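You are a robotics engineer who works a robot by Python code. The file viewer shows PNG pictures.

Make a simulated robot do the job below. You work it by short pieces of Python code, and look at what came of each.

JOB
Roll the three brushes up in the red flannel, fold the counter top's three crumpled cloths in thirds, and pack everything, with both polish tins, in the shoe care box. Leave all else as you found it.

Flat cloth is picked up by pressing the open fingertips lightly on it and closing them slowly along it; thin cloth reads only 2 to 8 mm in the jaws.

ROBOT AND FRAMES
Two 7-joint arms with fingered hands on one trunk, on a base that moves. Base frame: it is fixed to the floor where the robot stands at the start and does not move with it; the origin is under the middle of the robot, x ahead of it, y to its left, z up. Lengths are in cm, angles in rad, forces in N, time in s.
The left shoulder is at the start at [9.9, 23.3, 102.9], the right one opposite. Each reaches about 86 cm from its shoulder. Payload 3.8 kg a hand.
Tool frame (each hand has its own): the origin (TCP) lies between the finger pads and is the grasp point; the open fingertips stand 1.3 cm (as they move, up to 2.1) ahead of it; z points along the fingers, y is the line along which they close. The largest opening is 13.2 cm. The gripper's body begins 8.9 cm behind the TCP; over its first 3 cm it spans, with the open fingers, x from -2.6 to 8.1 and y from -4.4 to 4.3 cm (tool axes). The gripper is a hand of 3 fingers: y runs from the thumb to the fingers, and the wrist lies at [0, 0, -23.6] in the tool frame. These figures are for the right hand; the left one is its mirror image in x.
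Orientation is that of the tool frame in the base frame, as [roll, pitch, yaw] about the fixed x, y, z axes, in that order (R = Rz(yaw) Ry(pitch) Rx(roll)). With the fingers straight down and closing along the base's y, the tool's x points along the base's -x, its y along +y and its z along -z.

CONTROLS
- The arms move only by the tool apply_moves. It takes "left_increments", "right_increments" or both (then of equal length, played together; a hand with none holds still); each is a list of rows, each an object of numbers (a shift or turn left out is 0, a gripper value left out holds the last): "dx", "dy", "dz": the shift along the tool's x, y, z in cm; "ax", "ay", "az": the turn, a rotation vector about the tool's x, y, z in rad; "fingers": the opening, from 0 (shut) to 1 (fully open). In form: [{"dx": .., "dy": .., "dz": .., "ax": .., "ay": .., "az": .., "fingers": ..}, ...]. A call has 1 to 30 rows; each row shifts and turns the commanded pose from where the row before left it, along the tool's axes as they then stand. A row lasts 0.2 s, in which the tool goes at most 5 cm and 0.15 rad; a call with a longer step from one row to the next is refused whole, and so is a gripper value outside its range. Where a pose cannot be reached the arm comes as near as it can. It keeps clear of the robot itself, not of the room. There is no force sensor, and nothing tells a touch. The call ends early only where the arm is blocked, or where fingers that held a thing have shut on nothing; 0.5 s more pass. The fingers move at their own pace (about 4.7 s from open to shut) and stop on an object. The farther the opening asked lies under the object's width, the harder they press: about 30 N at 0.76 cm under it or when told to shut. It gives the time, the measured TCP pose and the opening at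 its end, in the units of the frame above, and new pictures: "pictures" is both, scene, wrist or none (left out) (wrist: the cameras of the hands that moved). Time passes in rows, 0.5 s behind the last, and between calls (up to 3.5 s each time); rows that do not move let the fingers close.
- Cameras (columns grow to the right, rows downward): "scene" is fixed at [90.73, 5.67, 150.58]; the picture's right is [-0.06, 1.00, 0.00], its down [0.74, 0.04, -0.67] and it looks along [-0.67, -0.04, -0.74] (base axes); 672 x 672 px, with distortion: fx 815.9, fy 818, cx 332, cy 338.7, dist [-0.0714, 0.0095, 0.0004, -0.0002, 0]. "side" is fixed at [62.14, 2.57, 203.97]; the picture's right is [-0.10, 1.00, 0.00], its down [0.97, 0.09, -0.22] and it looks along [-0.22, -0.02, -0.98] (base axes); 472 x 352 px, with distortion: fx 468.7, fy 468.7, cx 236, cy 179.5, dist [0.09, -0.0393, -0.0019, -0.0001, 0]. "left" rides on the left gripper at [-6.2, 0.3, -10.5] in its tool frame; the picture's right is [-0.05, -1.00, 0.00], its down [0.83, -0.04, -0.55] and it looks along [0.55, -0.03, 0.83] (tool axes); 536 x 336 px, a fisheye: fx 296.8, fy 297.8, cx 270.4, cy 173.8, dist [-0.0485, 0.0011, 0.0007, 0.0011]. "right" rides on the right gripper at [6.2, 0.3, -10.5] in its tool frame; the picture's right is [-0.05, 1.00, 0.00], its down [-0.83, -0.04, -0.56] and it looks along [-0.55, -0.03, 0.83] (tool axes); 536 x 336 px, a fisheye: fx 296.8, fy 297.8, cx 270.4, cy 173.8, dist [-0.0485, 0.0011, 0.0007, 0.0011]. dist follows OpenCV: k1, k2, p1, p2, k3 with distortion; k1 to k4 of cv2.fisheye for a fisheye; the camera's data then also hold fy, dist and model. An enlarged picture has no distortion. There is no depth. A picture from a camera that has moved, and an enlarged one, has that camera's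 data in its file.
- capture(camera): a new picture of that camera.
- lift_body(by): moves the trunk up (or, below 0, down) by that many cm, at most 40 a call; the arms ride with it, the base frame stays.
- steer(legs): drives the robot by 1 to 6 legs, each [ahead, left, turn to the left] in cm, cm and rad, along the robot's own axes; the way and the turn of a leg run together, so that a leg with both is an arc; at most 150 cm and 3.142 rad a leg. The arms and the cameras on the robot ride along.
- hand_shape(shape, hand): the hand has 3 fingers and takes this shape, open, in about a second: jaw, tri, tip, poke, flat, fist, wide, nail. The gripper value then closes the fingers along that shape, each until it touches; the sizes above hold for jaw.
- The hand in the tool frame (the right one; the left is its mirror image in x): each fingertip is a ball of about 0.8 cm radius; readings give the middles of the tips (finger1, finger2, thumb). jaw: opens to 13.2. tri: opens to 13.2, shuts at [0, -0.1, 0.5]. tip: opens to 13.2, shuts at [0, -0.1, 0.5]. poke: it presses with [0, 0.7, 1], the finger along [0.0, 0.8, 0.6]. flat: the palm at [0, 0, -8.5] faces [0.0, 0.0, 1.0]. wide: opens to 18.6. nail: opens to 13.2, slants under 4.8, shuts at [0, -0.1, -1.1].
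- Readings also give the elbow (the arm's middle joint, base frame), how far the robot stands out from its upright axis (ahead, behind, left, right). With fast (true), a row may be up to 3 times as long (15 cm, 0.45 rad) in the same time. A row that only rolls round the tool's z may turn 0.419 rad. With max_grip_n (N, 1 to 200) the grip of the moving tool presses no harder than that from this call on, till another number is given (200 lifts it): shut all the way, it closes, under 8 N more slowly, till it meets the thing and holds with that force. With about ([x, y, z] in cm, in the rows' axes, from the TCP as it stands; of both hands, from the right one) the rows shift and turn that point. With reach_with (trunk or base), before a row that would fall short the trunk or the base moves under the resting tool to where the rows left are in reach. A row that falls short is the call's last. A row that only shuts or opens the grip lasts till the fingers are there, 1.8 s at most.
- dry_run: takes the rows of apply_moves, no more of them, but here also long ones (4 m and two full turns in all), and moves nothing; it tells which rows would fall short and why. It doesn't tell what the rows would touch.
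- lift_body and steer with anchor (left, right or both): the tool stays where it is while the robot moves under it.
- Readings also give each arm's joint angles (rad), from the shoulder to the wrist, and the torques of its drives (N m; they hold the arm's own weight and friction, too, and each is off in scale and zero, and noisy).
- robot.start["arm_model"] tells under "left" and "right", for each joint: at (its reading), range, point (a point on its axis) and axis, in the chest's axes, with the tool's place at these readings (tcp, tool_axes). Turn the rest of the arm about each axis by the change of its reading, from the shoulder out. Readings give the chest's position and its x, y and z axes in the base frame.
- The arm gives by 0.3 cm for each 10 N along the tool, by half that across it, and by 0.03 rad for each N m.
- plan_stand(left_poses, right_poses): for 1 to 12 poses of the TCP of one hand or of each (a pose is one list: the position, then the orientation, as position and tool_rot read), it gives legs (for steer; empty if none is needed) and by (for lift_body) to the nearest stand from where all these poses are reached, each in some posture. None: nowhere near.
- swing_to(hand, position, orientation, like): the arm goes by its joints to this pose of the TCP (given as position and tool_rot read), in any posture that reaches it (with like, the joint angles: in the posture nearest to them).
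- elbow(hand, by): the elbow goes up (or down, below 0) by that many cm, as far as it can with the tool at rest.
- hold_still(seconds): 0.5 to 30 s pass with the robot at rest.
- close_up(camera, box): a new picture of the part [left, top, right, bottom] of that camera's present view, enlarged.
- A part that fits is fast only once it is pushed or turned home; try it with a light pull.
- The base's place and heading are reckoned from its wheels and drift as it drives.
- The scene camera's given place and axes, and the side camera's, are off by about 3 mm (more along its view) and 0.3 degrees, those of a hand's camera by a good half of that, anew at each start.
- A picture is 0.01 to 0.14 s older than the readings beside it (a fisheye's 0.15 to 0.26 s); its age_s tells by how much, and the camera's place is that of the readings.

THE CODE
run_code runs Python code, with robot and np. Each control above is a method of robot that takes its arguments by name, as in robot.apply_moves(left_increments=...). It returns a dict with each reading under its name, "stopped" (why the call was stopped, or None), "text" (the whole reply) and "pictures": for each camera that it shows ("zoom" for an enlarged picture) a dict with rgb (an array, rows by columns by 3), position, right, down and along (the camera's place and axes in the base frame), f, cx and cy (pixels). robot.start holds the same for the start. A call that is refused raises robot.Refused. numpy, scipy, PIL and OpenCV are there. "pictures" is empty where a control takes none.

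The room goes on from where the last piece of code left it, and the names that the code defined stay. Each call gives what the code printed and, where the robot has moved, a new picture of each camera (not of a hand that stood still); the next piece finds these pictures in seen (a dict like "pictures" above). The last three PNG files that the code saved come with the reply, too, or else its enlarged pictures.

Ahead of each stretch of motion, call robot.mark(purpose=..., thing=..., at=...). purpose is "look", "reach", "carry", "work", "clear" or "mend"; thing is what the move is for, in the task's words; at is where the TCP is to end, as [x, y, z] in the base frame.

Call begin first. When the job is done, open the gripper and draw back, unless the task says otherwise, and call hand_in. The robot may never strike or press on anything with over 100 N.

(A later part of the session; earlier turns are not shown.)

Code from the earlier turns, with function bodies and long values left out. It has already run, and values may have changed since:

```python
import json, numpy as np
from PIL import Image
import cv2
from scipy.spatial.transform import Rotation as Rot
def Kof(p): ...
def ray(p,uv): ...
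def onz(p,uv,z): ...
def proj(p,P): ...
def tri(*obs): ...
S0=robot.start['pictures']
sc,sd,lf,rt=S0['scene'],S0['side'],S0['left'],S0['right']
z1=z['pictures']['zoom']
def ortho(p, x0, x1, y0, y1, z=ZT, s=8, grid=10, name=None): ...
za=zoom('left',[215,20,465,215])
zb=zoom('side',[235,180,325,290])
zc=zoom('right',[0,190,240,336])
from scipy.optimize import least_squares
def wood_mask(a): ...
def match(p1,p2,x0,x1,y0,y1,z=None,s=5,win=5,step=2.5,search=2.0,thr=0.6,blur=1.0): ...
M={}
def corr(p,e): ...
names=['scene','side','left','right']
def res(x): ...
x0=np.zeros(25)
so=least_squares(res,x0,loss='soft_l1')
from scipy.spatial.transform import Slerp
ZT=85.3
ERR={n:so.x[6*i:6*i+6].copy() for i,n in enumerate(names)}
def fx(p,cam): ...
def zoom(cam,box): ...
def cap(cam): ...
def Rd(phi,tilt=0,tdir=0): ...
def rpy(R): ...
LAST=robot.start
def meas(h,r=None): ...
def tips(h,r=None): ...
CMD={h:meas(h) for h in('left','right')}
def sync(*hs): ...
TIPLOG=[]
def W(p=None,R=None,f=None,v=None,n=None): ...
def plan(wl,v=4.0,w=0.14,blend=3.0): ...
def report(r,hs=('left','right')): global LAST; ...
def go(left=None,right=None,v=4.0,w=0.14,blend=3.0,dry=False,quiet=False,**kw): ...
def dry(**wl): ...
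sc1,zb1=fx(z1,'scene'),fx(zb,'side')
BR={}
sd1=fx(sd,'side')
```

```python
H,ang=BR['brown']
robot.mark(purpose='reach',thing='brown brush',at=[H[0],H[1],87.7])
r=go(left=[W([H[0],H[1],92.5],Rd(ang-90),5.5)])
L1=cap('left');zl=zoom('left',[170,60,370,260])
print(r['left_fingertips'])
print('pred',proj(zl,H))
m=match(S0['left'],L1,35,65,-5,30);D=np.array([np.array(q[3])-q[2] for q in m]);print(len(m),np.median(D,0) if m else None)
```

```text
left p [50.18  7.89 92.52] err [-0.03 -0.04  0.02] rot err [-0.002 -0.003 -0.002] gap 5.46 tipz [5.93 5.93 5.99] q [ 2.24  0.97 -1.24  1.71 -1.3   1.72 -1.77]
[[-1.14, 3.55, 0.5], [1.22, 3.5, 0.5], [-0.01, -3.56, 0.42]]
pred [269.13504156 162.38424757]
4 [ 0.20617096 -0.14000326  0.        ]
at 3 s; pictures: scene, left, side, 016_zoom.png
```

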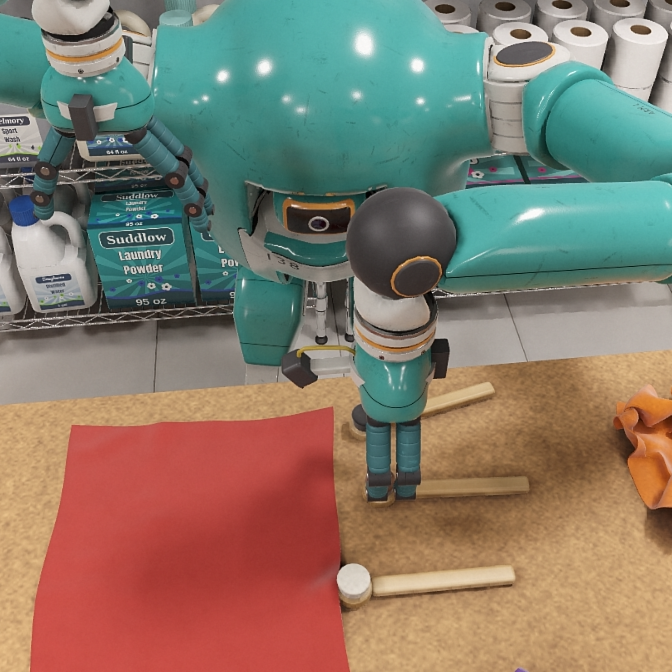

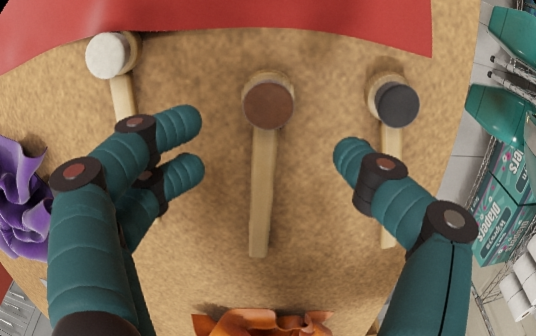

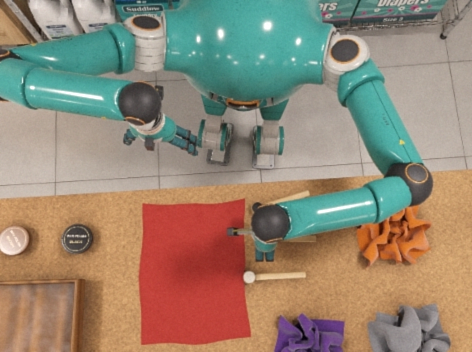

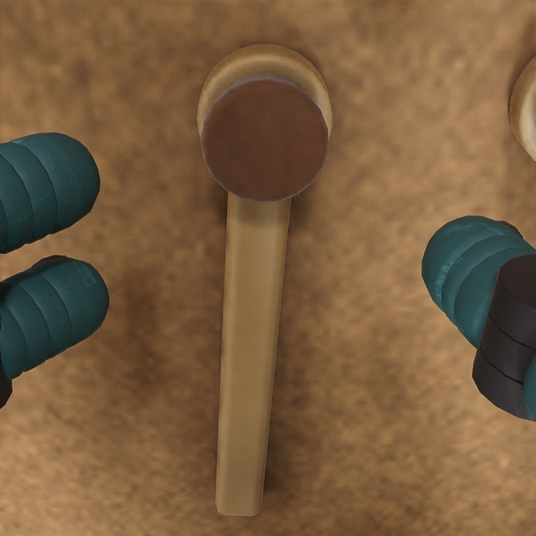

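```python
print(tri((zl,(265,139)),(za,(409,195))), onz(zl,(265,139),87.7), onz(zl,(238,514),86.35), tri((zl,(238,514)),(za,(32,202))))
print('black',onz(L1,(398,106),87.7),onz(L1,(388,248),86.35),'white',onz(L1,(106,56),87.7))
d=onz(zl,(238,514),86.35)-onz(zl,(265,139),87.7);print(np.degrees(np.arctan2(d[1],d[0])),np.linalg.norm(d[:2]))
print('dia',np.linalg.norm(onz(zl,(202,139),87.7)-onz(zl,(328,139),87.7)),np.linalg.norm(onz(zl,(197,112),86.2)-onz(zl,(332,112),86.2)),np.linalg.norm(onz(zl,(227,220),86.3)-onz(zl,(289,220),86.3)))
print('tips',proj(zl,tips('left')))
ortho(L1,30,95,-10,65,z=ZT+1,s=10,name='a.png')
```

```text
(array([50.44,  7.4 , 87.61]), [0.06, 0.06]) [50.3827258   7.37888503 87.7       ] [49.33600887 21.33616325 86.35      ] (array([49.29, 21.55, 86.17]), [0.02, 0.02])
black [42.94774406  6.04702406 87.7       ] [37.89926227 19.07158532 86.35      ] white [60.18041398  5.16948382 87.7       ]
94.28883112662692 13.996472108958947
dia 2.8006673762459906 3.224821501746215 1.608735673892227
tips [[ 60.87390741 185.75831668]
 [ 77.3705532  304.63949385]
 [472.36754754 266.60454232]]
at 3 s; pictures: a.png
```

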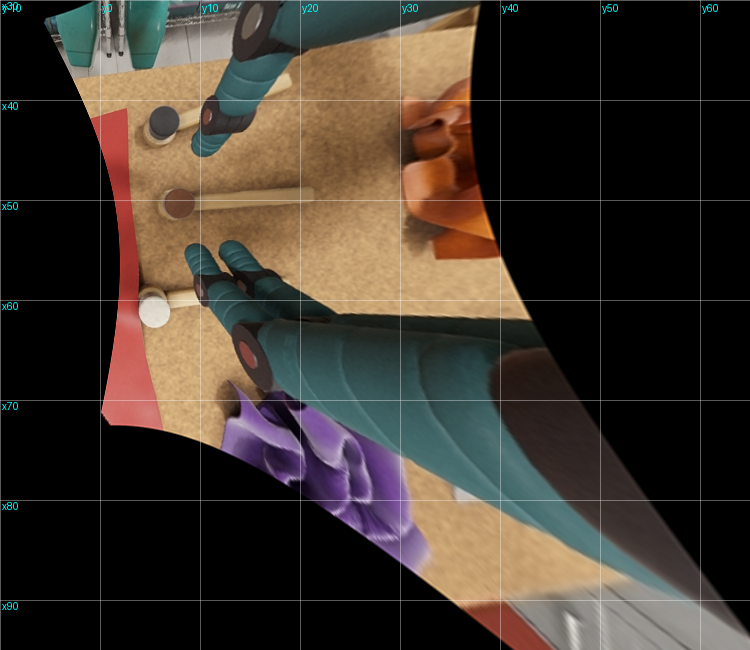

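```python
PSI=7.7
uf=np.array([np.cos(np.radians(PSI)),np.sin(np.radians(PSI)),0]);vf=np.array([-uf[1],uf[0],0]);UP=np.array([0,0,1.])
F0=np.array([42.6,-10.1,0])
def FL(s,a,z): return F0+s*uf+a*vf+z*UP
def grip(gap,n=None,hs=('left',),rows=1,**kw):
    a={h+'_increments':[{'fingers':gap/13.2}]+[{}]*(rows-1) for h in hs}
    if n: a['max_grip_n']=n
    r=robot.apply_moves(**a,**kw);report(r,hs);return r
robot.mark(purpose='reach',thing='brown brush',at=[50.25,7.4,87.45])
go(left=[W([50.25,7.4,87.45],Rd(4.4),4.6,v=2)])
grip(0,12)
robot.mark(purpose='carry',thing='brown brush',at=list(FL(12.2,-7.9,87.8)))
go(left=[W([50.3,7,91.5],v=2.5),W(FL(12.2,-7.9,91.5),Rd(PSI)),W(FL(12.2,-7.9,89),v=2)])
zl=zoom('left',[170,60,370,260]);print(proj(zl,tips('left')))
```

```text
left p [50.25  7.31 87.47] err [ 0.   -0.09  0.02] rot err [-0.002  0.    -0.004] gap 4.5 tipz [0.88 0.87 0.98] q [ 2.18  0.96 -1.29  1.76 -1.37  1.63 -1.77]
left p [50.24  7.34 87.5 ] err [-0.01 -0.06  0.05] rot err [-0.002  0.    -0.004] gap 1.89 tipz [0.83 0.89 0.95] q [ 2.18  0.96 -1.29  1.76 -1.37  1.63 -1.77]
left p [ 55.73 -16.33  89.05] err [-0.02 -0.04  0.05] rot err [ 0.    -0.004 -0.   ] gap 1.77 tipz [2.38 2.44 2.49] q [ 2.4   0.07 -1.34  0.54 -1.4   1.69 -2.01]
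[[192.4022611  187.68974129]
 [164.66271741 304.91917841]
 [366.76507293 259.34209118]]
at 8 s; pictures: scene, left, side, 021_zoom.png
```

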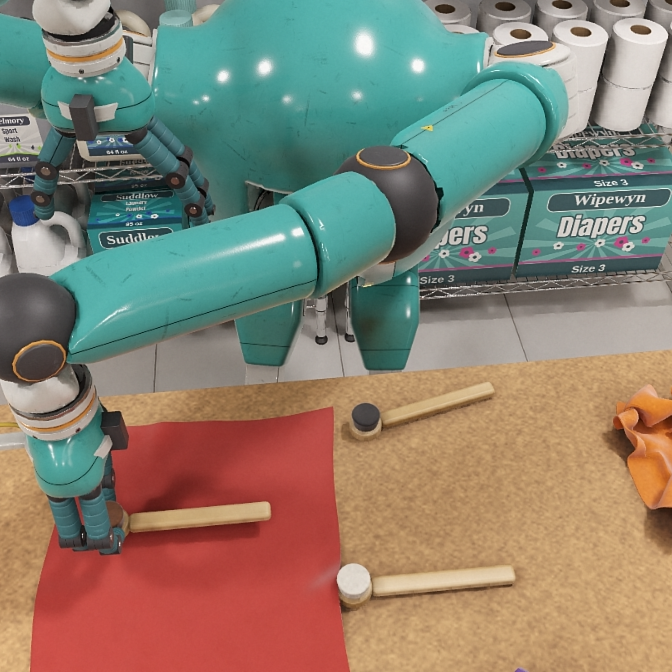

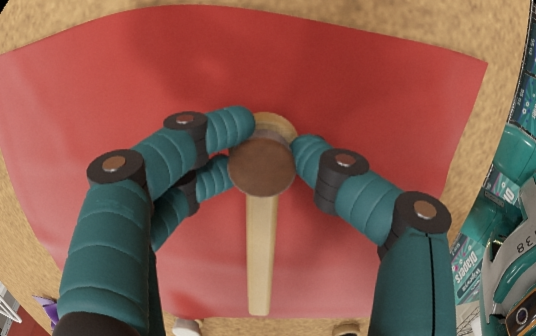

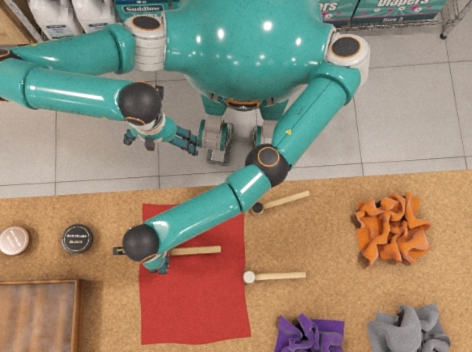

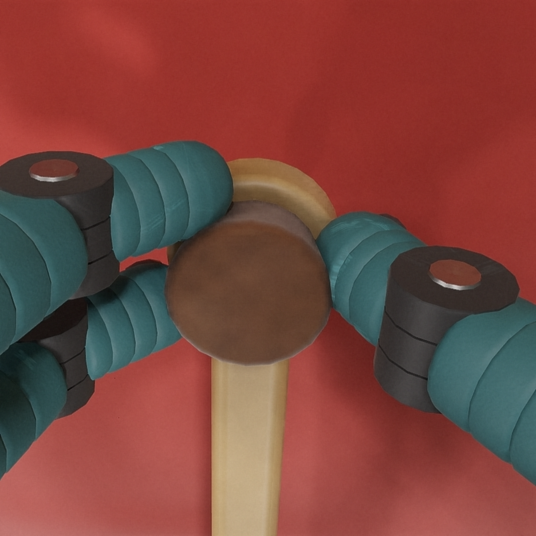

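```python
Lc=cap('left');Sc=cap('scene')
print('end',tri((Lc,(259,314)),(Sc,(270,509))),'head',onz(zl,(248,291),89.2))
zo=zoom('side',[335,185,472,352])
go(left=[W(FL(12.2,-7.9,87.8),v=1.5)])
robot.mark(purpose='clear',thing='brown brush',at=list(FL(12.2,-7.9,91.5)))
grip(4.6)
robot.mark(purpose='reach',thing='black brush',at=[42.85,6.05,87.45])
go(left=[W(FL(12.2,-7.9,92),v=2.5),W([42.85,6.05,91.5],Rd(21.7))])
zl=zoom('left',[170,60,370,260]);print(proj(zl,[42.95,6.05,87.65]))
```

```text
end (array([53.91, -1.79, 87.99]), [0.01, 0.01]) head [ 56.04436897 -15.9249679   89.2       ]
left p [ 55.71 -16.33  87.82] err [-0.04 -0.04  0.02] rot err [ 0.    -0.004  0.002] gap 1.8 tipz [1.15 1.21 1.26] q [ 2.38  0.09 -1.35  0.58 -1.41  1.67 -1.99]
left p [ 55.69 -16.34  87.85] err [-0.06 -0.05  0.05] rot err [ 0.    -0.004 -0.   ] gap 4.53 tipz [1.26 1.21 1.34] q [ 2.38  0.08 -1.35  0.58 -1.41  1.67 -1.99]
left p [42.84  6.07 91.53] err [-0.01  0.02  0.03] rot err [-0.003 -0.005 -0.004] gap 4.56 tipz [4.95 4.89 5.02] q [ 2.26  0.99 -1.23  1.98 -1.25  1.66 -1.24]
[266.97105471 176.24143986]
at 13 s; pictures: scene, left, side, 025_zoom.png, 029_zoom.png
```

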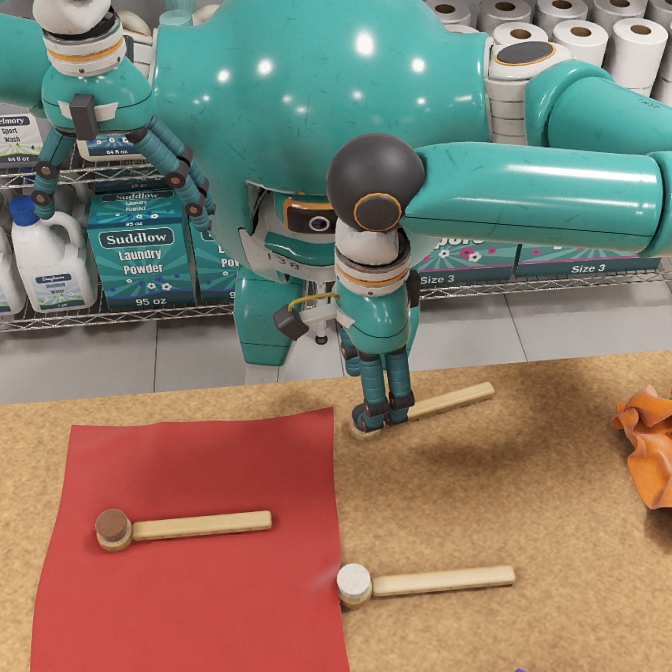

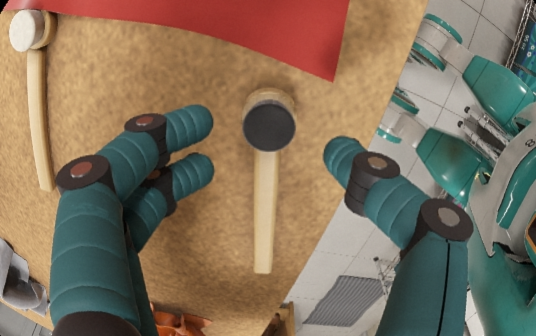

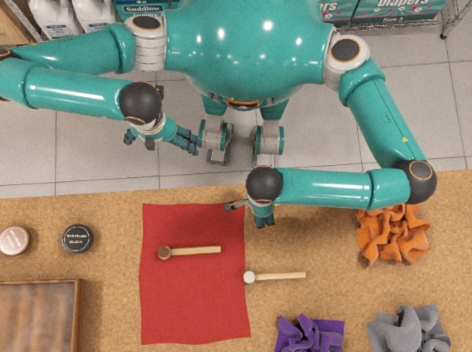

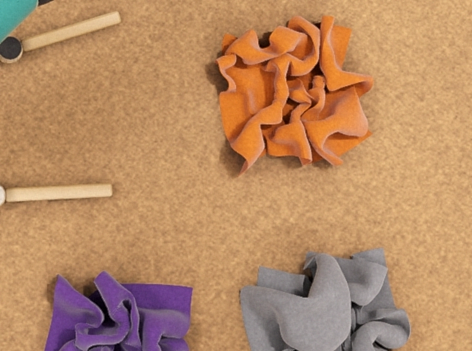

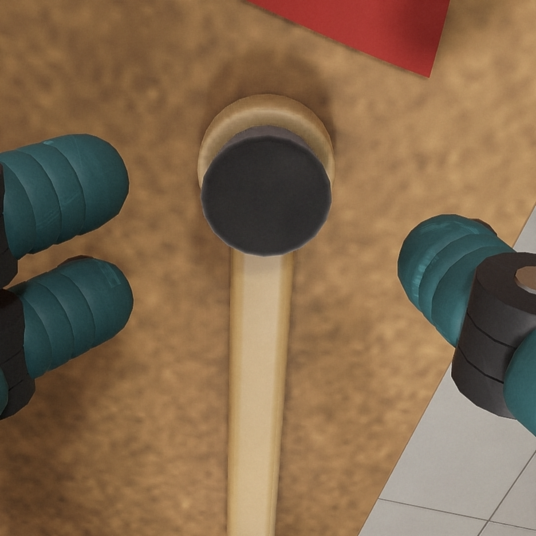

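```python
Lc=cap('left');Hh=onz(zl,(266,195),87.65);E=onz(Lc,(262,272),86.25);d=E-Hh;ang=np.degrees(np.arctan2(d[1],d[0]));print(Hh,ang)
zs=zoom('scene',[60,400,400,640])
R=Rd(ang-90);g=Hh-0.17*R[:,1];g[2]=87.45
go(left=[W(g,R,v=2)])
grip(0,12)
tgt=FL(10.3,8.0,87.8)
robot.mark(purpose='carry',thing='black brush',at=list(tgt))
go(left=[W(g+[0.5,0,4.2],v=2.5),W(FL(10.3,8.0,91.5),Rd(PSI+180)),W(FL(10.3,8.0,89.6),v=2)],w=0.2)
zl=zoom('left',[120,30,420,330]);zs2=zoom('scene',[60,400,400,640])
```

```text
[42.78688324  6.45638255 87.65      ] 111.87265985867273
left p [42.63  6.33 87.5 ] err [ 0.   -0.06  0.05] rot err [-0.001 -0.002  0.002] gap 4.56 tipz [0.91 0.85 1.  ] q [ 2.22  0.99 -1.29  2.03 -1.32  1.59 -1.22]
left p [42.62  6.32 87.5 ] err [-0.01 -0.07  0.05] rot err [-0.001 -0.002  0.   ] gap 1.86 tipz [0.93 0.93 0.98] q [ 2.22  0.99 -1.29  2.03 -1.32  1.59 -1.22]
left p [51.72 -0.86 89.65] err [-0.02 -0.07  0.05] rot err [-0.003  0.003 -0.006] gap 1.77 tipz [3.07 3.09 3.12] q [ 2.46  0.73 -1.6   1.5  -1.16  1.47  1.37]
at 20 s; pictures: scene, left, side, 032_zoom.png, 036_zoom.png, 037_zoom.png
```

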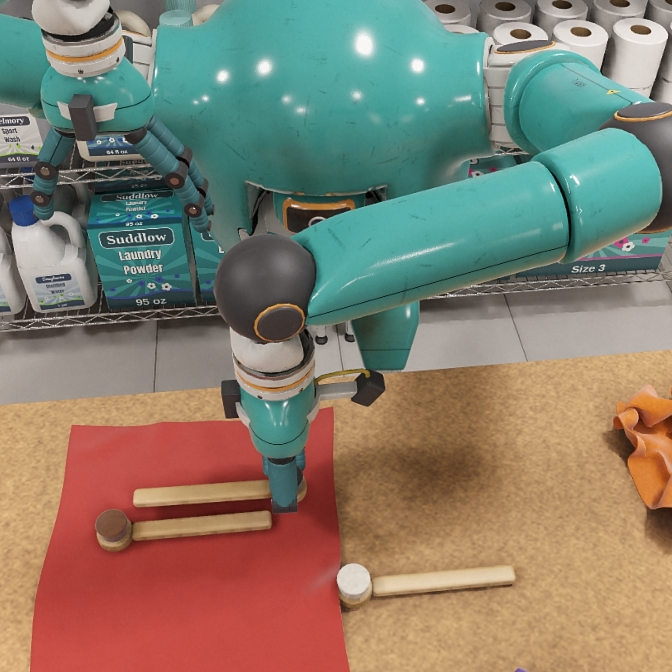

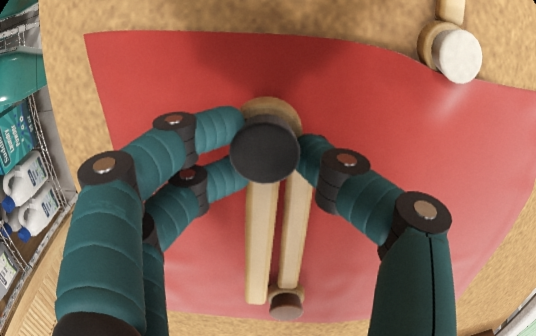

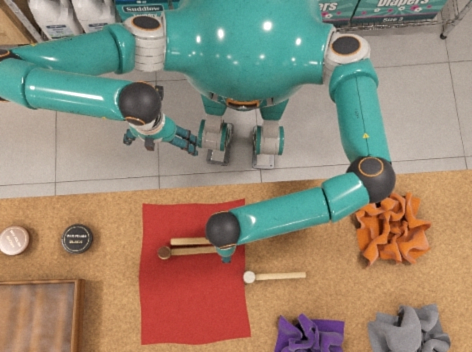

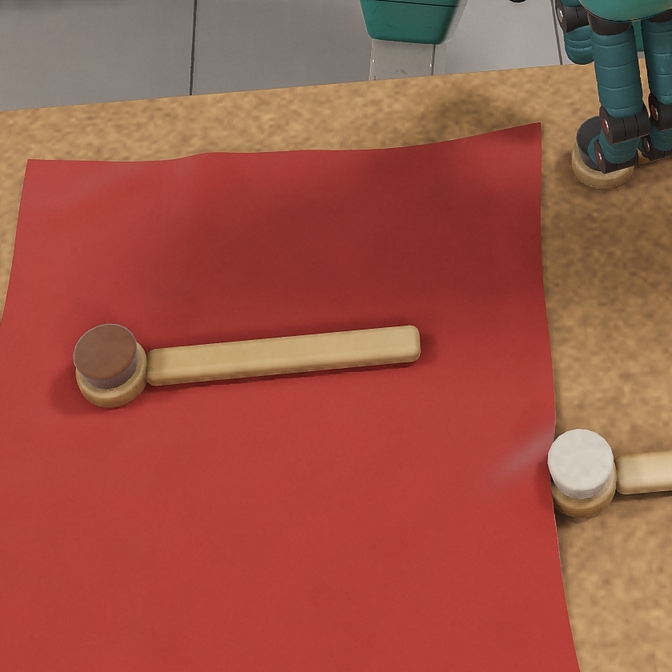

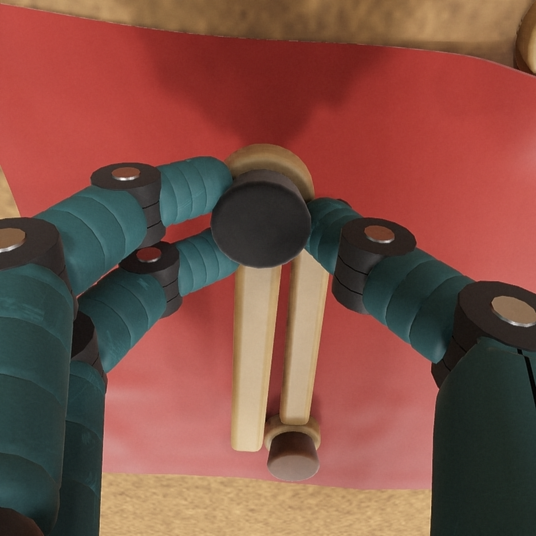

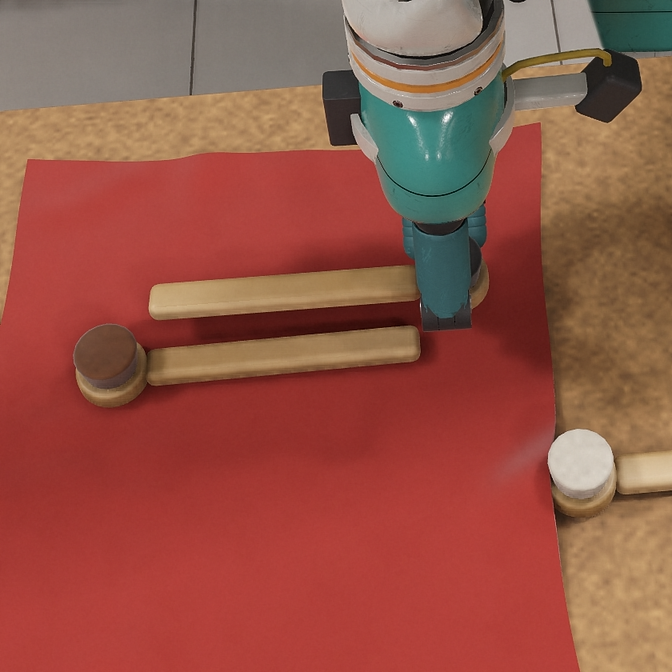

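```python
def SA(P): P=np.array(P)-F0;return np.round([P@uf,P@vf,P[2]],2)
print('scene brown head',SA(onz(zs2,(106,349),87.9)),'neck',SA(onz(zs2,(150,362),86.5)),'end',SA(onz(zs2,(418,338),86.5)))
print('scene black end',SA(onz(zs2,(152,297),88.35)),'near head',SA(onz(zs2,(412,279),88.35)))
print('wrist brown head',SA(onz(zl,(293,464),87.9)),'neck',SA(onz(zl,(295,423),86.5)),'mid',SA(onz(zl,(307,290),86.5)))
print('wrist black head',SA(onz(zl,(261,225),89.8)),'end',SA(onz(zl,(247,449),88.35)),'mid',SA(onz(zl,(257,290),88.35)))
print(SA(tri((zs2,(152,297)),(zl,(247,449)))[0]),SA(tri((zs2,(106,349)),(zl,(293,464)))[0]))
```

```text
scene brown head [12.54 -7.15 87.9 ] neck [12.54 -5.46 86.5 ] end [12.28  6.67 86.5 ]
scene black end [10.29 -5.23 88.35] near head [10.28  6.56 88.35]
wrist brown head [12.37 -7.55 87.9 ] neck [12.42 -5.99 86.5 ] mid [12.15  3.21 86.5 ]
wrist black head [10.1   8.14 89.8 ] end [ 9.9  -5.53 88.35] mid [10.07  4.6  88.35]
[10.06 -5.33 88.32] [12.45 -7.2  87.99]
at 20 s; pictures: none, as the robot has not moved
```

```python
go(left=[W(FL(10.8,8.05,87.8),Rd(PSI+180-0.5),v=1.2)])
robot.mark(purpose='clear',thing='black brush',at=list(FL(10.8,8.05,91.5)))
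grip(4.4)
Hw=np.array([59.95,5.7,0]);dw=np.array([np.cos(np.radians(97.9)),np.sin(np.radians(97.9)),0]);g=Hw+3.9*dw
robot.mark(purpose='reach',thing='white brush',at=list(g+86.7*UP))
go(left=[W(FL(10.8,8.05,92),v=2.5),W(g+91*UP,Rd(187.9),3.8)])
zl=zoom('left',[150,40,400,290]);zs2=zoom('scene',[60,400,400,640]);print(proj(zl,g+86.25*UP))
```

```text
left p [52.17 -0.72 87.85] err [-0.05 -0.04  0.05] rot err [-0.003  0.003  0.002] gap 1.8 tipz [1.27 1.29 1.32] q [ 2.44  0.73 -1.61  1.5  -1.18  1.44  1.37]
left p [52.16 -0.7  87.87] err [-0.06 -0.02  0.07] rot err [-0.003  0.003  0.002] gap 4.34 tipz [1.27 1.22 1.38] q [ 2.44  0.73 -1.61  1.5  -1.18  1.44  1.37]
left p [59.44  9.55 91.02] err [ 0.03 -0.01  0.02] rot err [ 0.001  0.006 -0.002] gap 3.84 tipz [4.43 4.49 4.56] q [ 2.4   0.88 -1.6   1.31 -1.2   1.57  1.05]
[254.36529386 175.77460396]
at 23 s; pictures: scene, left, side, 042_zoom.png, 043_zoom.png
```

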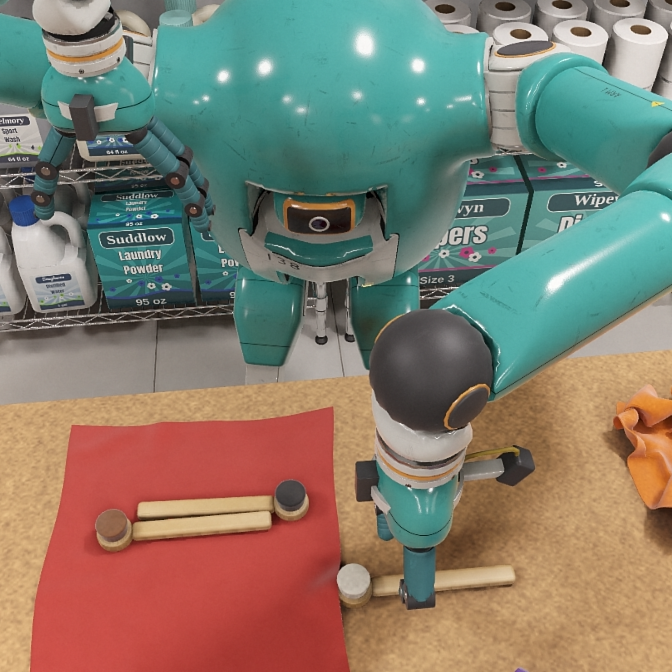

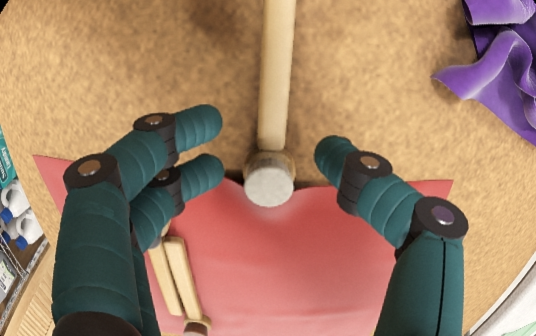

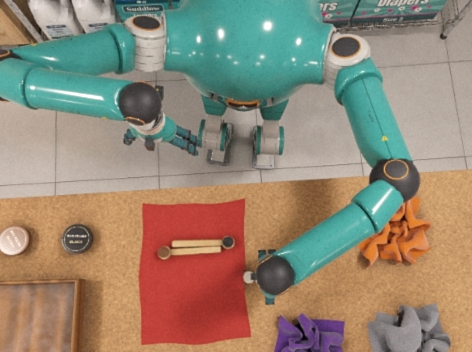

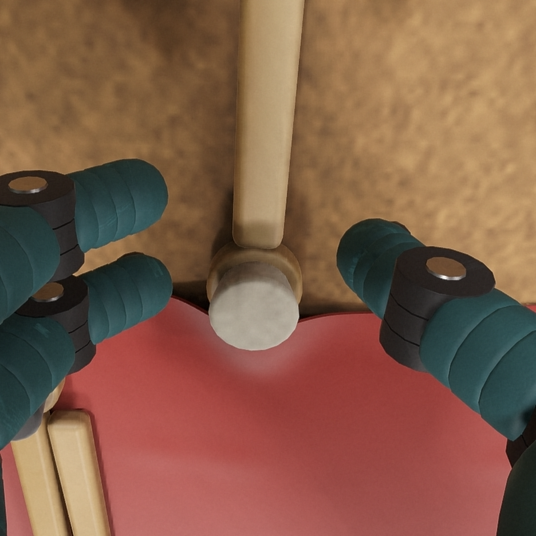

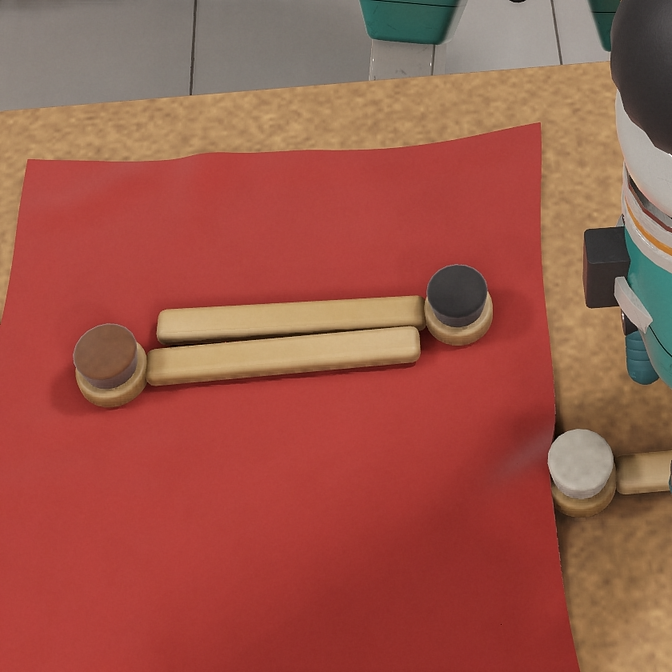

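```python
Hh=onz(zl,(254,306),87.65);a_,b_=onz(zl,(258,240),86.25),onz(zl,(273,5),86.25);d=b_-a_;ang=np.degrees(np.arctan2(d[1],d[0]));print(Hh,ang)
print('scene black head',SA(onz(zs2,(457,290),87.9)),'end',SA(onz(zs2,(160,321),86.5)))
R=Rd(ang+90);g=Hh-0.17*R[:,1]+0.1*dw;g[2]=87.5
robot.mark(purpose='reach',thing='white brush',at=list(g))
go(left=[W(g+[0,0,2.5],R,4.6,v=2),W(g,v=1.5)],blend=1.5)
grip(0,12)
tgt=FL(11.45,-3.95,88.8)
robot.mark(purpose='carry',thing='white brush',at=list(tgt))
go(left=[W(g+1.5*dw+[0,0,.3],v=1.2),W(g+1.5*dw+[-.5,0,4.8],v=2.5),W(FL(11.45,-3.95,92.3),Rd(PSI+180-8.5)),W(FL(11.45,-3.95,90.8),v=1.5)],blend=1.5)
zl=zoom('left',[150,20,400,270]);zs2=zoom('scene',[60,400,400,640])
```

```text
[60.11791431  5.86669303 87.65      ] 97.75074506729788
scene black head [10.75  8.58 87.9 ] end [10.44 -5.18 86.5 ]
left p [60.33  5.96 87.49] err [ 0.06 -0.03 -0.01] rot err [0.003 0.004 0.001] gap 4.62 tipz [0.93 0.91 0.98] q [ 2.37  0.76 -1.64  1.23 -1.21  1.5   1.07]
left p [60.35  5.96 87.55] err [ 0.08 -0.03  0.05] rot err [0.001 0.004 0.001] gap 1.74 tipz [0.91 0.94 1.04] q [ 2.37  0.76 -1.63  1.23 -1.21  1.5   1.07]
left p [ 54.46 -12.47  90.91] err [-0.02  0.01  0.11] rot err [ 0.002  0.002 -0.   ] gap 1.74 tipz [4.26 4.3  4.41] q [ 2.48  0.3  -1.54  0.91 -1.17  1.59  1.1 ]
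at 29 s; pictures: scene, left, side, 048_zoom.png, 049_zoom.png
```

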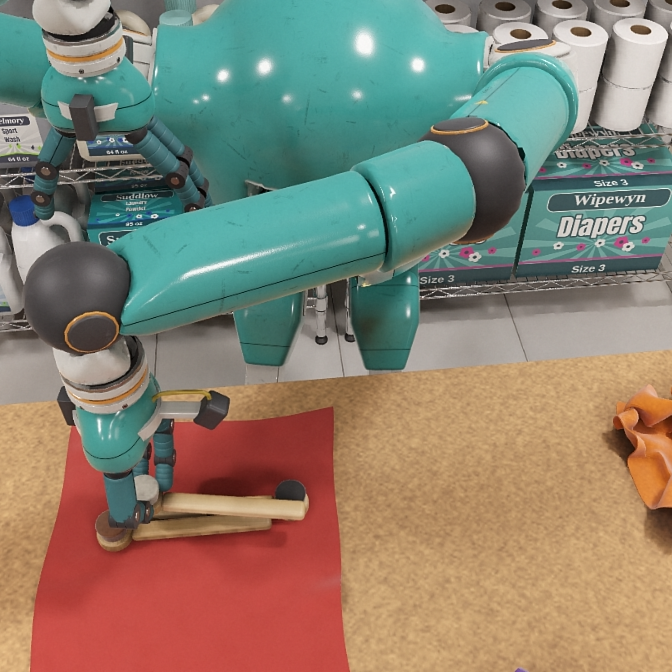

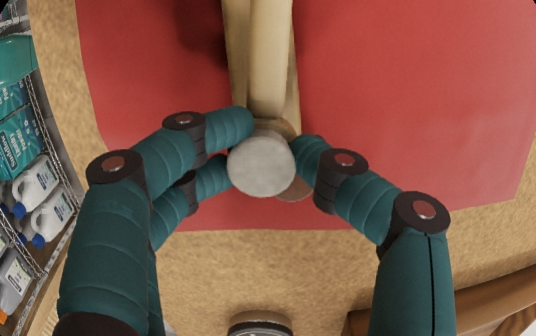

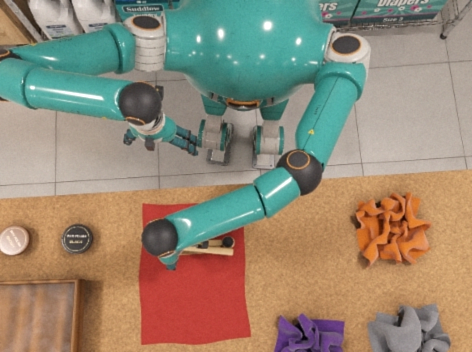

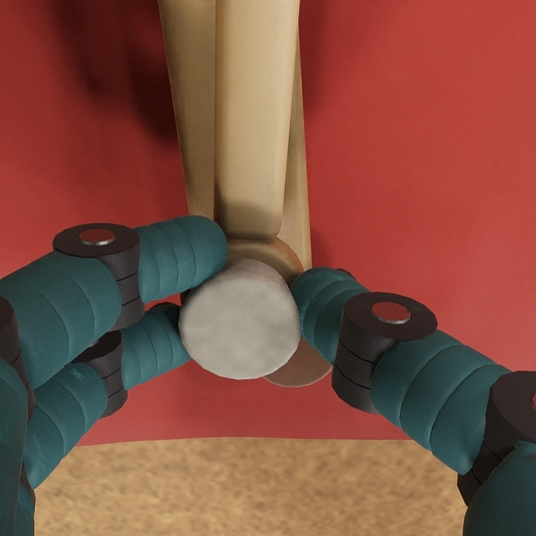

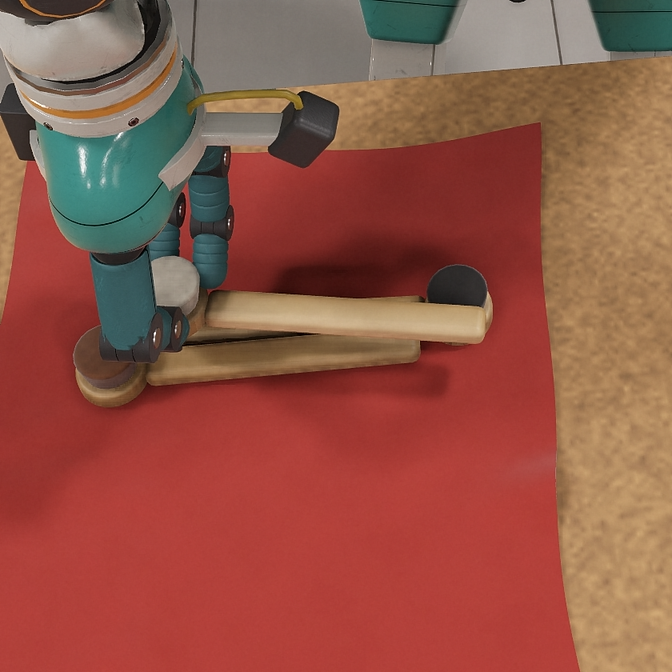

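```python
zd=zoom('side',[150,215,260,280])
print('white head',SA(onz(zs2,(172,281),91.05)),SA(onz(zl,(238,328),91.05)),'end',SA(onz(zs2,(486,320),89.65)),'neck',SA(onz(zs2,(210,304),89.65)))
print('brown head wrist',SA(onz(zl,(293,350),87.9)))
Lc=cap('left');print('flannel right edge',SA(onz(Lc,(260,227),85.5)))
```

```text
white head [11.26 -3.8  91.05] [11.02 -4.42 91.05] end [13.46  9.8  89.65] neck [11.68 -2.34 89.65]
brown head wrist [12.33 -7.39 87.9 ]
flannel right edge [  9.85 -13.03  85.5 ]
at 29 s; pictures: 051_zoom.png
```

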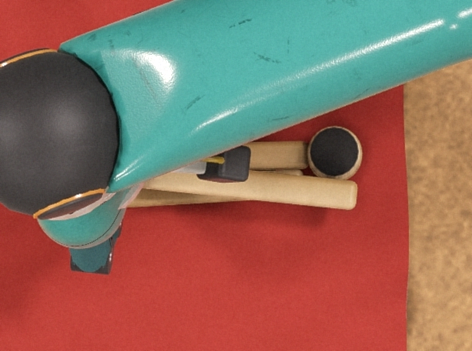

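```python
go(left=[W(FL(11.5,-3.95,88.8),v=1.2)])
robot.mark(purpose='clear',thing='white brush',at=list(FL(2,14,98)))
grip(4.4)
go(left=[W(FL(11.5,-3.95,93.5),v=2.5),W([38,9,97],Rd(180),3.2)])
zs2=zoom('scene',[60,400,400,640])
S=cap('scene');D=cap('side')
print('chin',tri((S,(318,222)),(D,(243,104))))
dry(left=[W([33,3,86.6],Rd(179)),W([44,3,90],Rd(179,40,180)),W([62,3,86.6],Rd(179)),W([45,3,105],Rd(179)),W([31,3,87],Rd(179,30,0))],
    right=[W([33,-18,86.6],Rd(179)),W([44,-18,90],Rd(179,40,180)),W([62,-18,86.6],Rd(179)),W([45,-18,105],Rd(179)),W([31,-18,87],Rd(179,30,0))])
```

```text
left p [ 54.52 -12.49  88.78] err [-0.01 -0.02 -0.02] rot err [ 0.002  0.001 -0.   ] gap 1.74 tipz [2.13 2.17 2.28] q [ 2.44  0.3  -1.56  0.94 -1.18  1.56  1.12]
left p [ 54.52 -12.49  88.83] err [-0.01 -0.02  0.03] rot err [ 0.     0.001 -0.   ] gap 4.31 tipz [2.26 2.16 2.31] q [ 2.44  0.3  -1.56  0.94 -1.18  1.56  1.12]
left p [37.97  9.05 97.05] err [-0.03  0.05  0.05] rot err [-0.004 -0.004 -0.003] gap 3.25 tipz [10.46 10.5  10.52] q [ 2.62  1.16 -1.47  2.1  -0.99  1.55  1.48]
chin (array([16.6 ,  0.19, 89.7 ]), [0.19, 0.19])
left hand would fall short: row 5 (row 5: joint 4 at its end (1 is at the shoulder); short by 3.0 cm and 0.07 rad; the last pose is in reach with the trunk moved by -10.0 cm; with reach_with the robot looks for a place from which the rows are in reach)
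right hand would fall short: row 5 (row 5: joint 4 at its end (1 is at the shoulder); short by 9.6 cm and 0.227 rad; the last pose is in reach with the trunk moved by -20.0 cm; with reach_with the robot looks for a place from which the rows are in reach)
left fingertips at the last pose, as now bent (base frame): [[29.2, 4.3, 85.5], [29.2, 1.9, 85.4], [33.4, 3.0, 88.0]]
right fingertips at the last pose, as now bent (base frame): [[24.8, -19.1, 82.9], [24.9, -16.7, 82.9], [37.7, -18.1, 90.4]]
at 33 s; pictures: scene, left, side, 056_zoom.png
```

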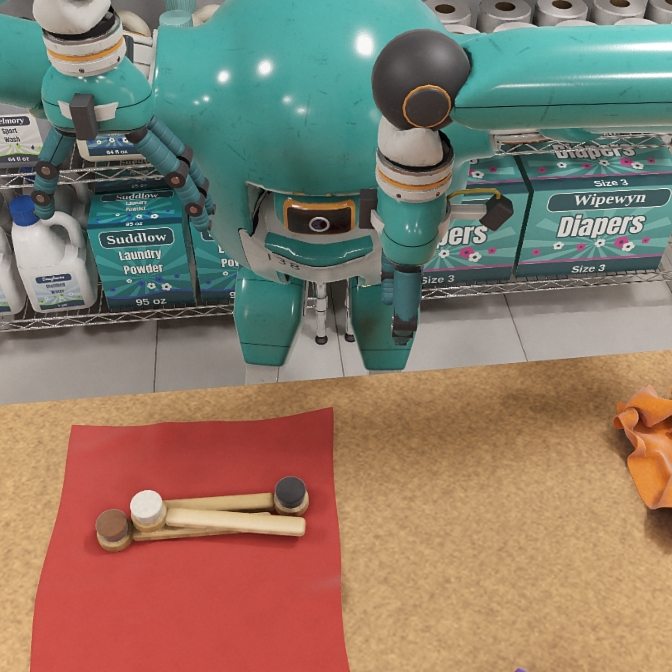

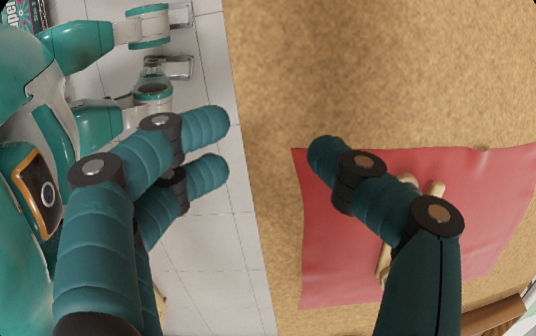

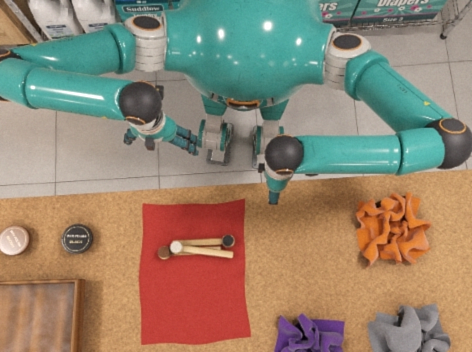

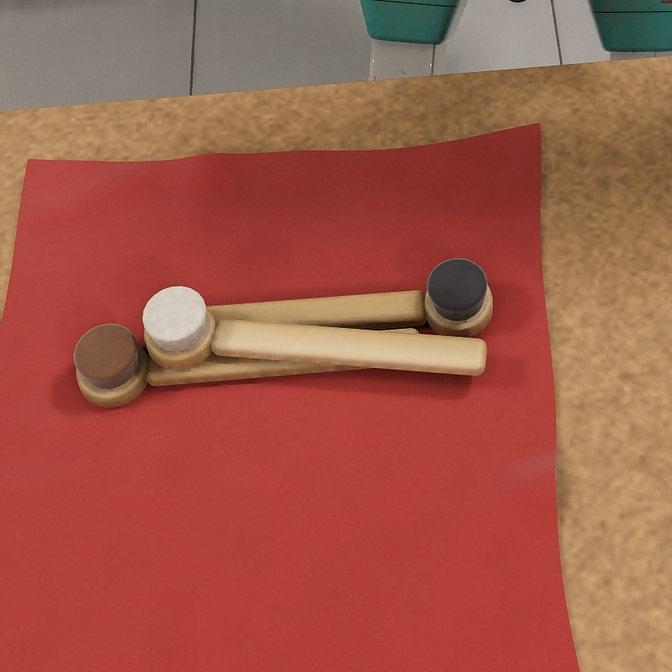

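```python
robot.mark(purpose='reach',thing='red flannel, near edge',at=list(FL(2.7,10.8,86.7)))
r=robot.steer(legs=[[6.9,-9.3,0.15]]);LAST=r;sync();report(r);print(r['robot x, y, heading'],r['stands out'])
go(left=[W(FL(2.7,10.9,90.5),Rd(188),3.3)],right=[W(FL(2.8,-10.2,90.5),Rd(188),3.3)],w=0.12)
Lc,Rc=cap('left'),cap('right');S=cap('scene');D=cap('side')
zs2=zoom('scene',[30,340,400,640])
print(proj(zs2,tips('left')),proj(zs2,tips('right')))
```

```text
left p [43.9   5.78 97.04] err [0. 0. 0.] rot err [0. 0. 0.] gap 3.25 tipz [10.46 10.49 10.5 ] q [ 2.62  1.15 -1.47  2.1  -0.99  1.55  1.48]
right p [ 42.82 -20.01 104.27] err [0. 0. 0.] rot err [0. 0. 0.] gap 13.18 tipz [17.65 17.68 17.72] q [ 2.7   1.4  -1.3   2.15  2.34 -1.78 -0.13]
[7.77, -8.14, 0.145] [45.0, 28.0, 45.0, 51.0]
left p [43.79  1.1  90.46] err [-0.03  0.04 -0.04] rot err [-0.002 -0.001  0.002] gap 3.29 tipz [3.95 3.91 3.92] q [ 2.53  0.99 -1.52  2.14 -1.13  1.4   1.63]
right p [ 46.73 -19.86  90.6 ] err [-0.01 -0.03  0.1 ] rot err [-0.003 -0.004  0.   ] gap 3.35 tipz [4.05 4.   4.11] q [ 2.22  1.38 -1.2   2.32  1.97 -1.62 -1.67]
[[530.27896122 141.56357304]
 [485.26631971 144.88493312]
 [512.15781009 218.19804596]] [[ 86.43082176 168.07223003]
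 [133.41684075 167.31645448]
 [ 97.62167553 243.75848094]]
at 38 s; pictures: scene, right, left, side, 067_zoom.png
```

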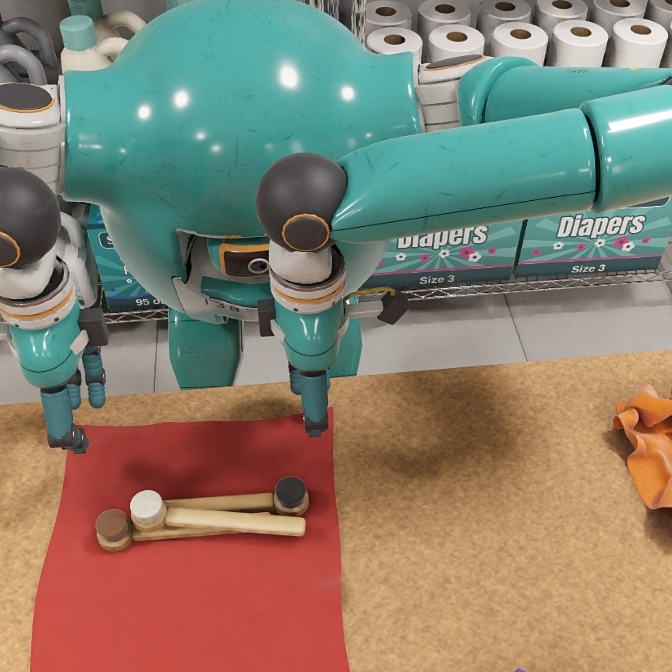

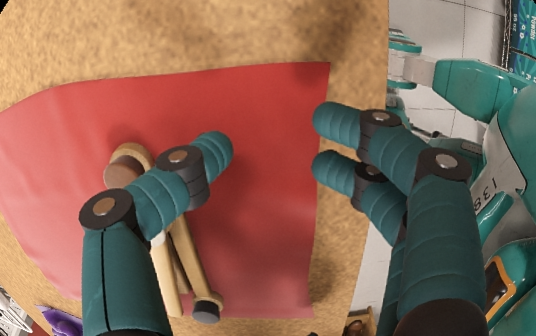

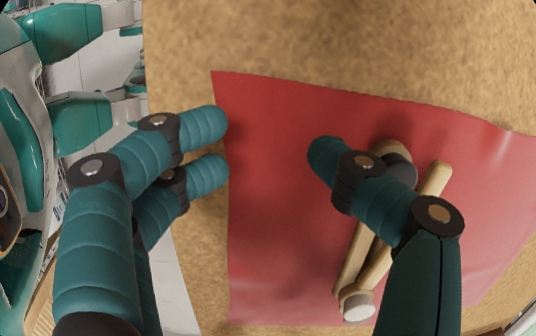

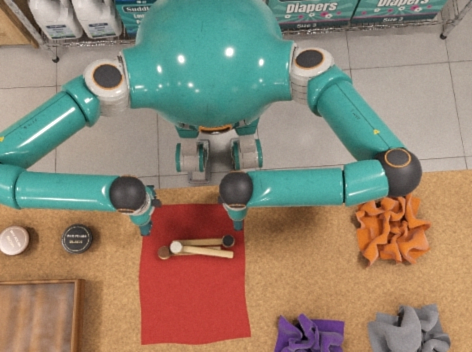

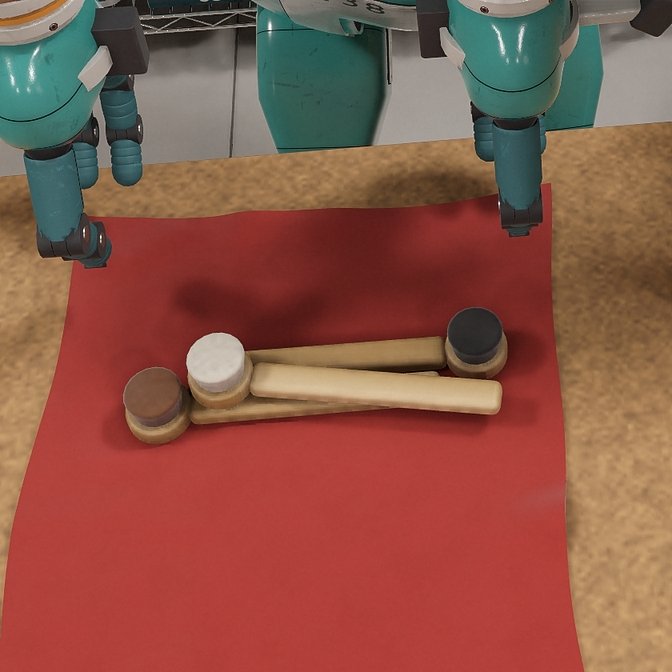

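```python
print('L corner',SA(onz(Lc,(211,70),85.5)),'edge',SA(onz(Lc,(223,115),85.5)),SA(onz(Lc,(229,200),85.5)))
print('R corner',SA(onz(Rc,(330,62),85.5)),'edge',SA(onz(Rc,(326,100),85.5)),SA(onz(Rc,(318,200),85.5)))
print('scene corners',SA(onz(S,(333,407),85.5)),SA(onz(S,(72,425),85.5)))
REF=[fx(S0['scene'],'scene'),fx(S0['side'],'side')]
def locate(p,refs=None,rad=22,verbose=True):
    c=onz(p,(270,150),ZT);mm=[]
    for ref in (refs or REF):
        mm+=match(ref,p,c[0]-rad,c[0]+rad,c[1]-rad,c[1]+rad,s=6,win=4,step=1.5,search=1.8,thr=0.6)
    if len(mm)<6: print('few',len(mm));return None
    P=np.array([q[2] for q in mm]);uv=np.array([q[1] for q in mm])
    f=lambda e:np.r_[((onz(corr(p,e),uv,ZT)-P)[:,:2]/0.1).ravel(),e[:3]/1.5,e[3:]/0.008]
    s=least_squares(f,np.zeros(6),loss='soft_l1')
    if verbose: print(len(mm),'cam true-told',s.x[:3].round(2),np.degrees(s.x[3:]).round(2),'med',(np.median(np.abs(s.fun))*.1).round(3),'spread',P.std(0).round(1))
    return s.x
def tcp_off(h,p,e):
    q=meas(h)[0];c=np.array(p['position']);return e[:3]+np.cross(e[3:],q-c)
for h,p in(('left',Lc),('right',Rc)):
    e=locate(p,REF+[S,D])
    if e is not None: print(h,'tcp true-told',tcp_off(h,p,e).round(2))
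print(tri((Lc,(358,309)),(S,(146,503))),tri((Rc,(205,314)),(S,(291,490))))
```

```text
L corner [-0.58 13.17 85.5 ] edge [8.000e-02 1.053e+01 8.550e+01] [ 0.35  4.44 85.5 ]
R corner [ -0.61 -13.06  85.5 ] edge [ -0.43 -10.84  85.5 ] [-0.23 -3.77 85.5 ]
scene corners [-0.39 13.31 85.5 ] [ -0.16 -12.83  85.5 ]
32 cam true-told [-0.    0.29 -0.18] [-0.09  0.09  0.25] med 0.024 spread [3.6 1.2 0. ]
left tcp true-told [ 0.01  0.28 -0.17]
9 cam true-told [ 0.39  0.13 -0.02] [ 0.    0.02 -0.1 ] med 0.012 spread [2. 0. 0.]
right tcp true-told [ 0.39  0.13 -0.02]
(array([ 54.27, -12.76,  88.73]), [0.16, 0.16]) (array([51.31, -0.16, 87.19]), [0.08, 0.08])
at 38 s; pictures: none, as the robot has not moved
```

```python
t0={h:np.array(LAST[h+'_joint torques']) for h in CMD}
go(left=[W(FL(2.8,10.8,87.6),v=1.5),W(FL(2.8,10.8,86.6),v=.5)],right=[W(FL(2.35,-10.4,87.6)),W(FL(2.35,-10.4,86.55))],blend=0)
for h in CMD: print(h,t0[h],LAST[h+'_joint torques'],LAST[h+'_fingertips'])
zL=zoom('left',[150,50,390,290]);zR=zoom('right',[150,50,390,290])
```

```text
left p [43.92  0.99 86.77] err [-0.01  0.01  0.17] rot err [-0.003 -0.001  0.002] gap 3.32 tipz [0.17 0.22 0.23] q [ 2.48  0.96 -1.57  2.17 -1.21  1.33  1.66]
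right p [ 46.26 -20.14  86.66] err [-0.06 -0.05  0.11] rot err [-0.004 -0.001 -0.002] gap 3.35 tipz [0.11 0.06 0.16] q [ 2.16  1.39 -1.27  2.38  1.88 -1.54 -1.65]
left [ 9.29  3.26  2.34 -1.5   0.16  0.2  -0.04] [7.88, 2.8, 1.34, -1.44, 0.04, 0.06, -0.09] [[-1.2, 2.37, 0.49], [1.22, 2.47, 0.45], [0.12, -2.52, 0.44]]
right [ 9.44  1.88  7.6  -2.7   0.14 -0.13  0.  ] [9.77, 1.87, 7.6, -2.35, 0.2, -0.17, 0.03] [[1.2, 2.57, 0.45], [-1.26, 2.45, 0.49], [-0.01, -2.47, 0.4]]
at 39 s; pictures: scene, right, left, side, 070_zoom.png, 071_zoom.png
```

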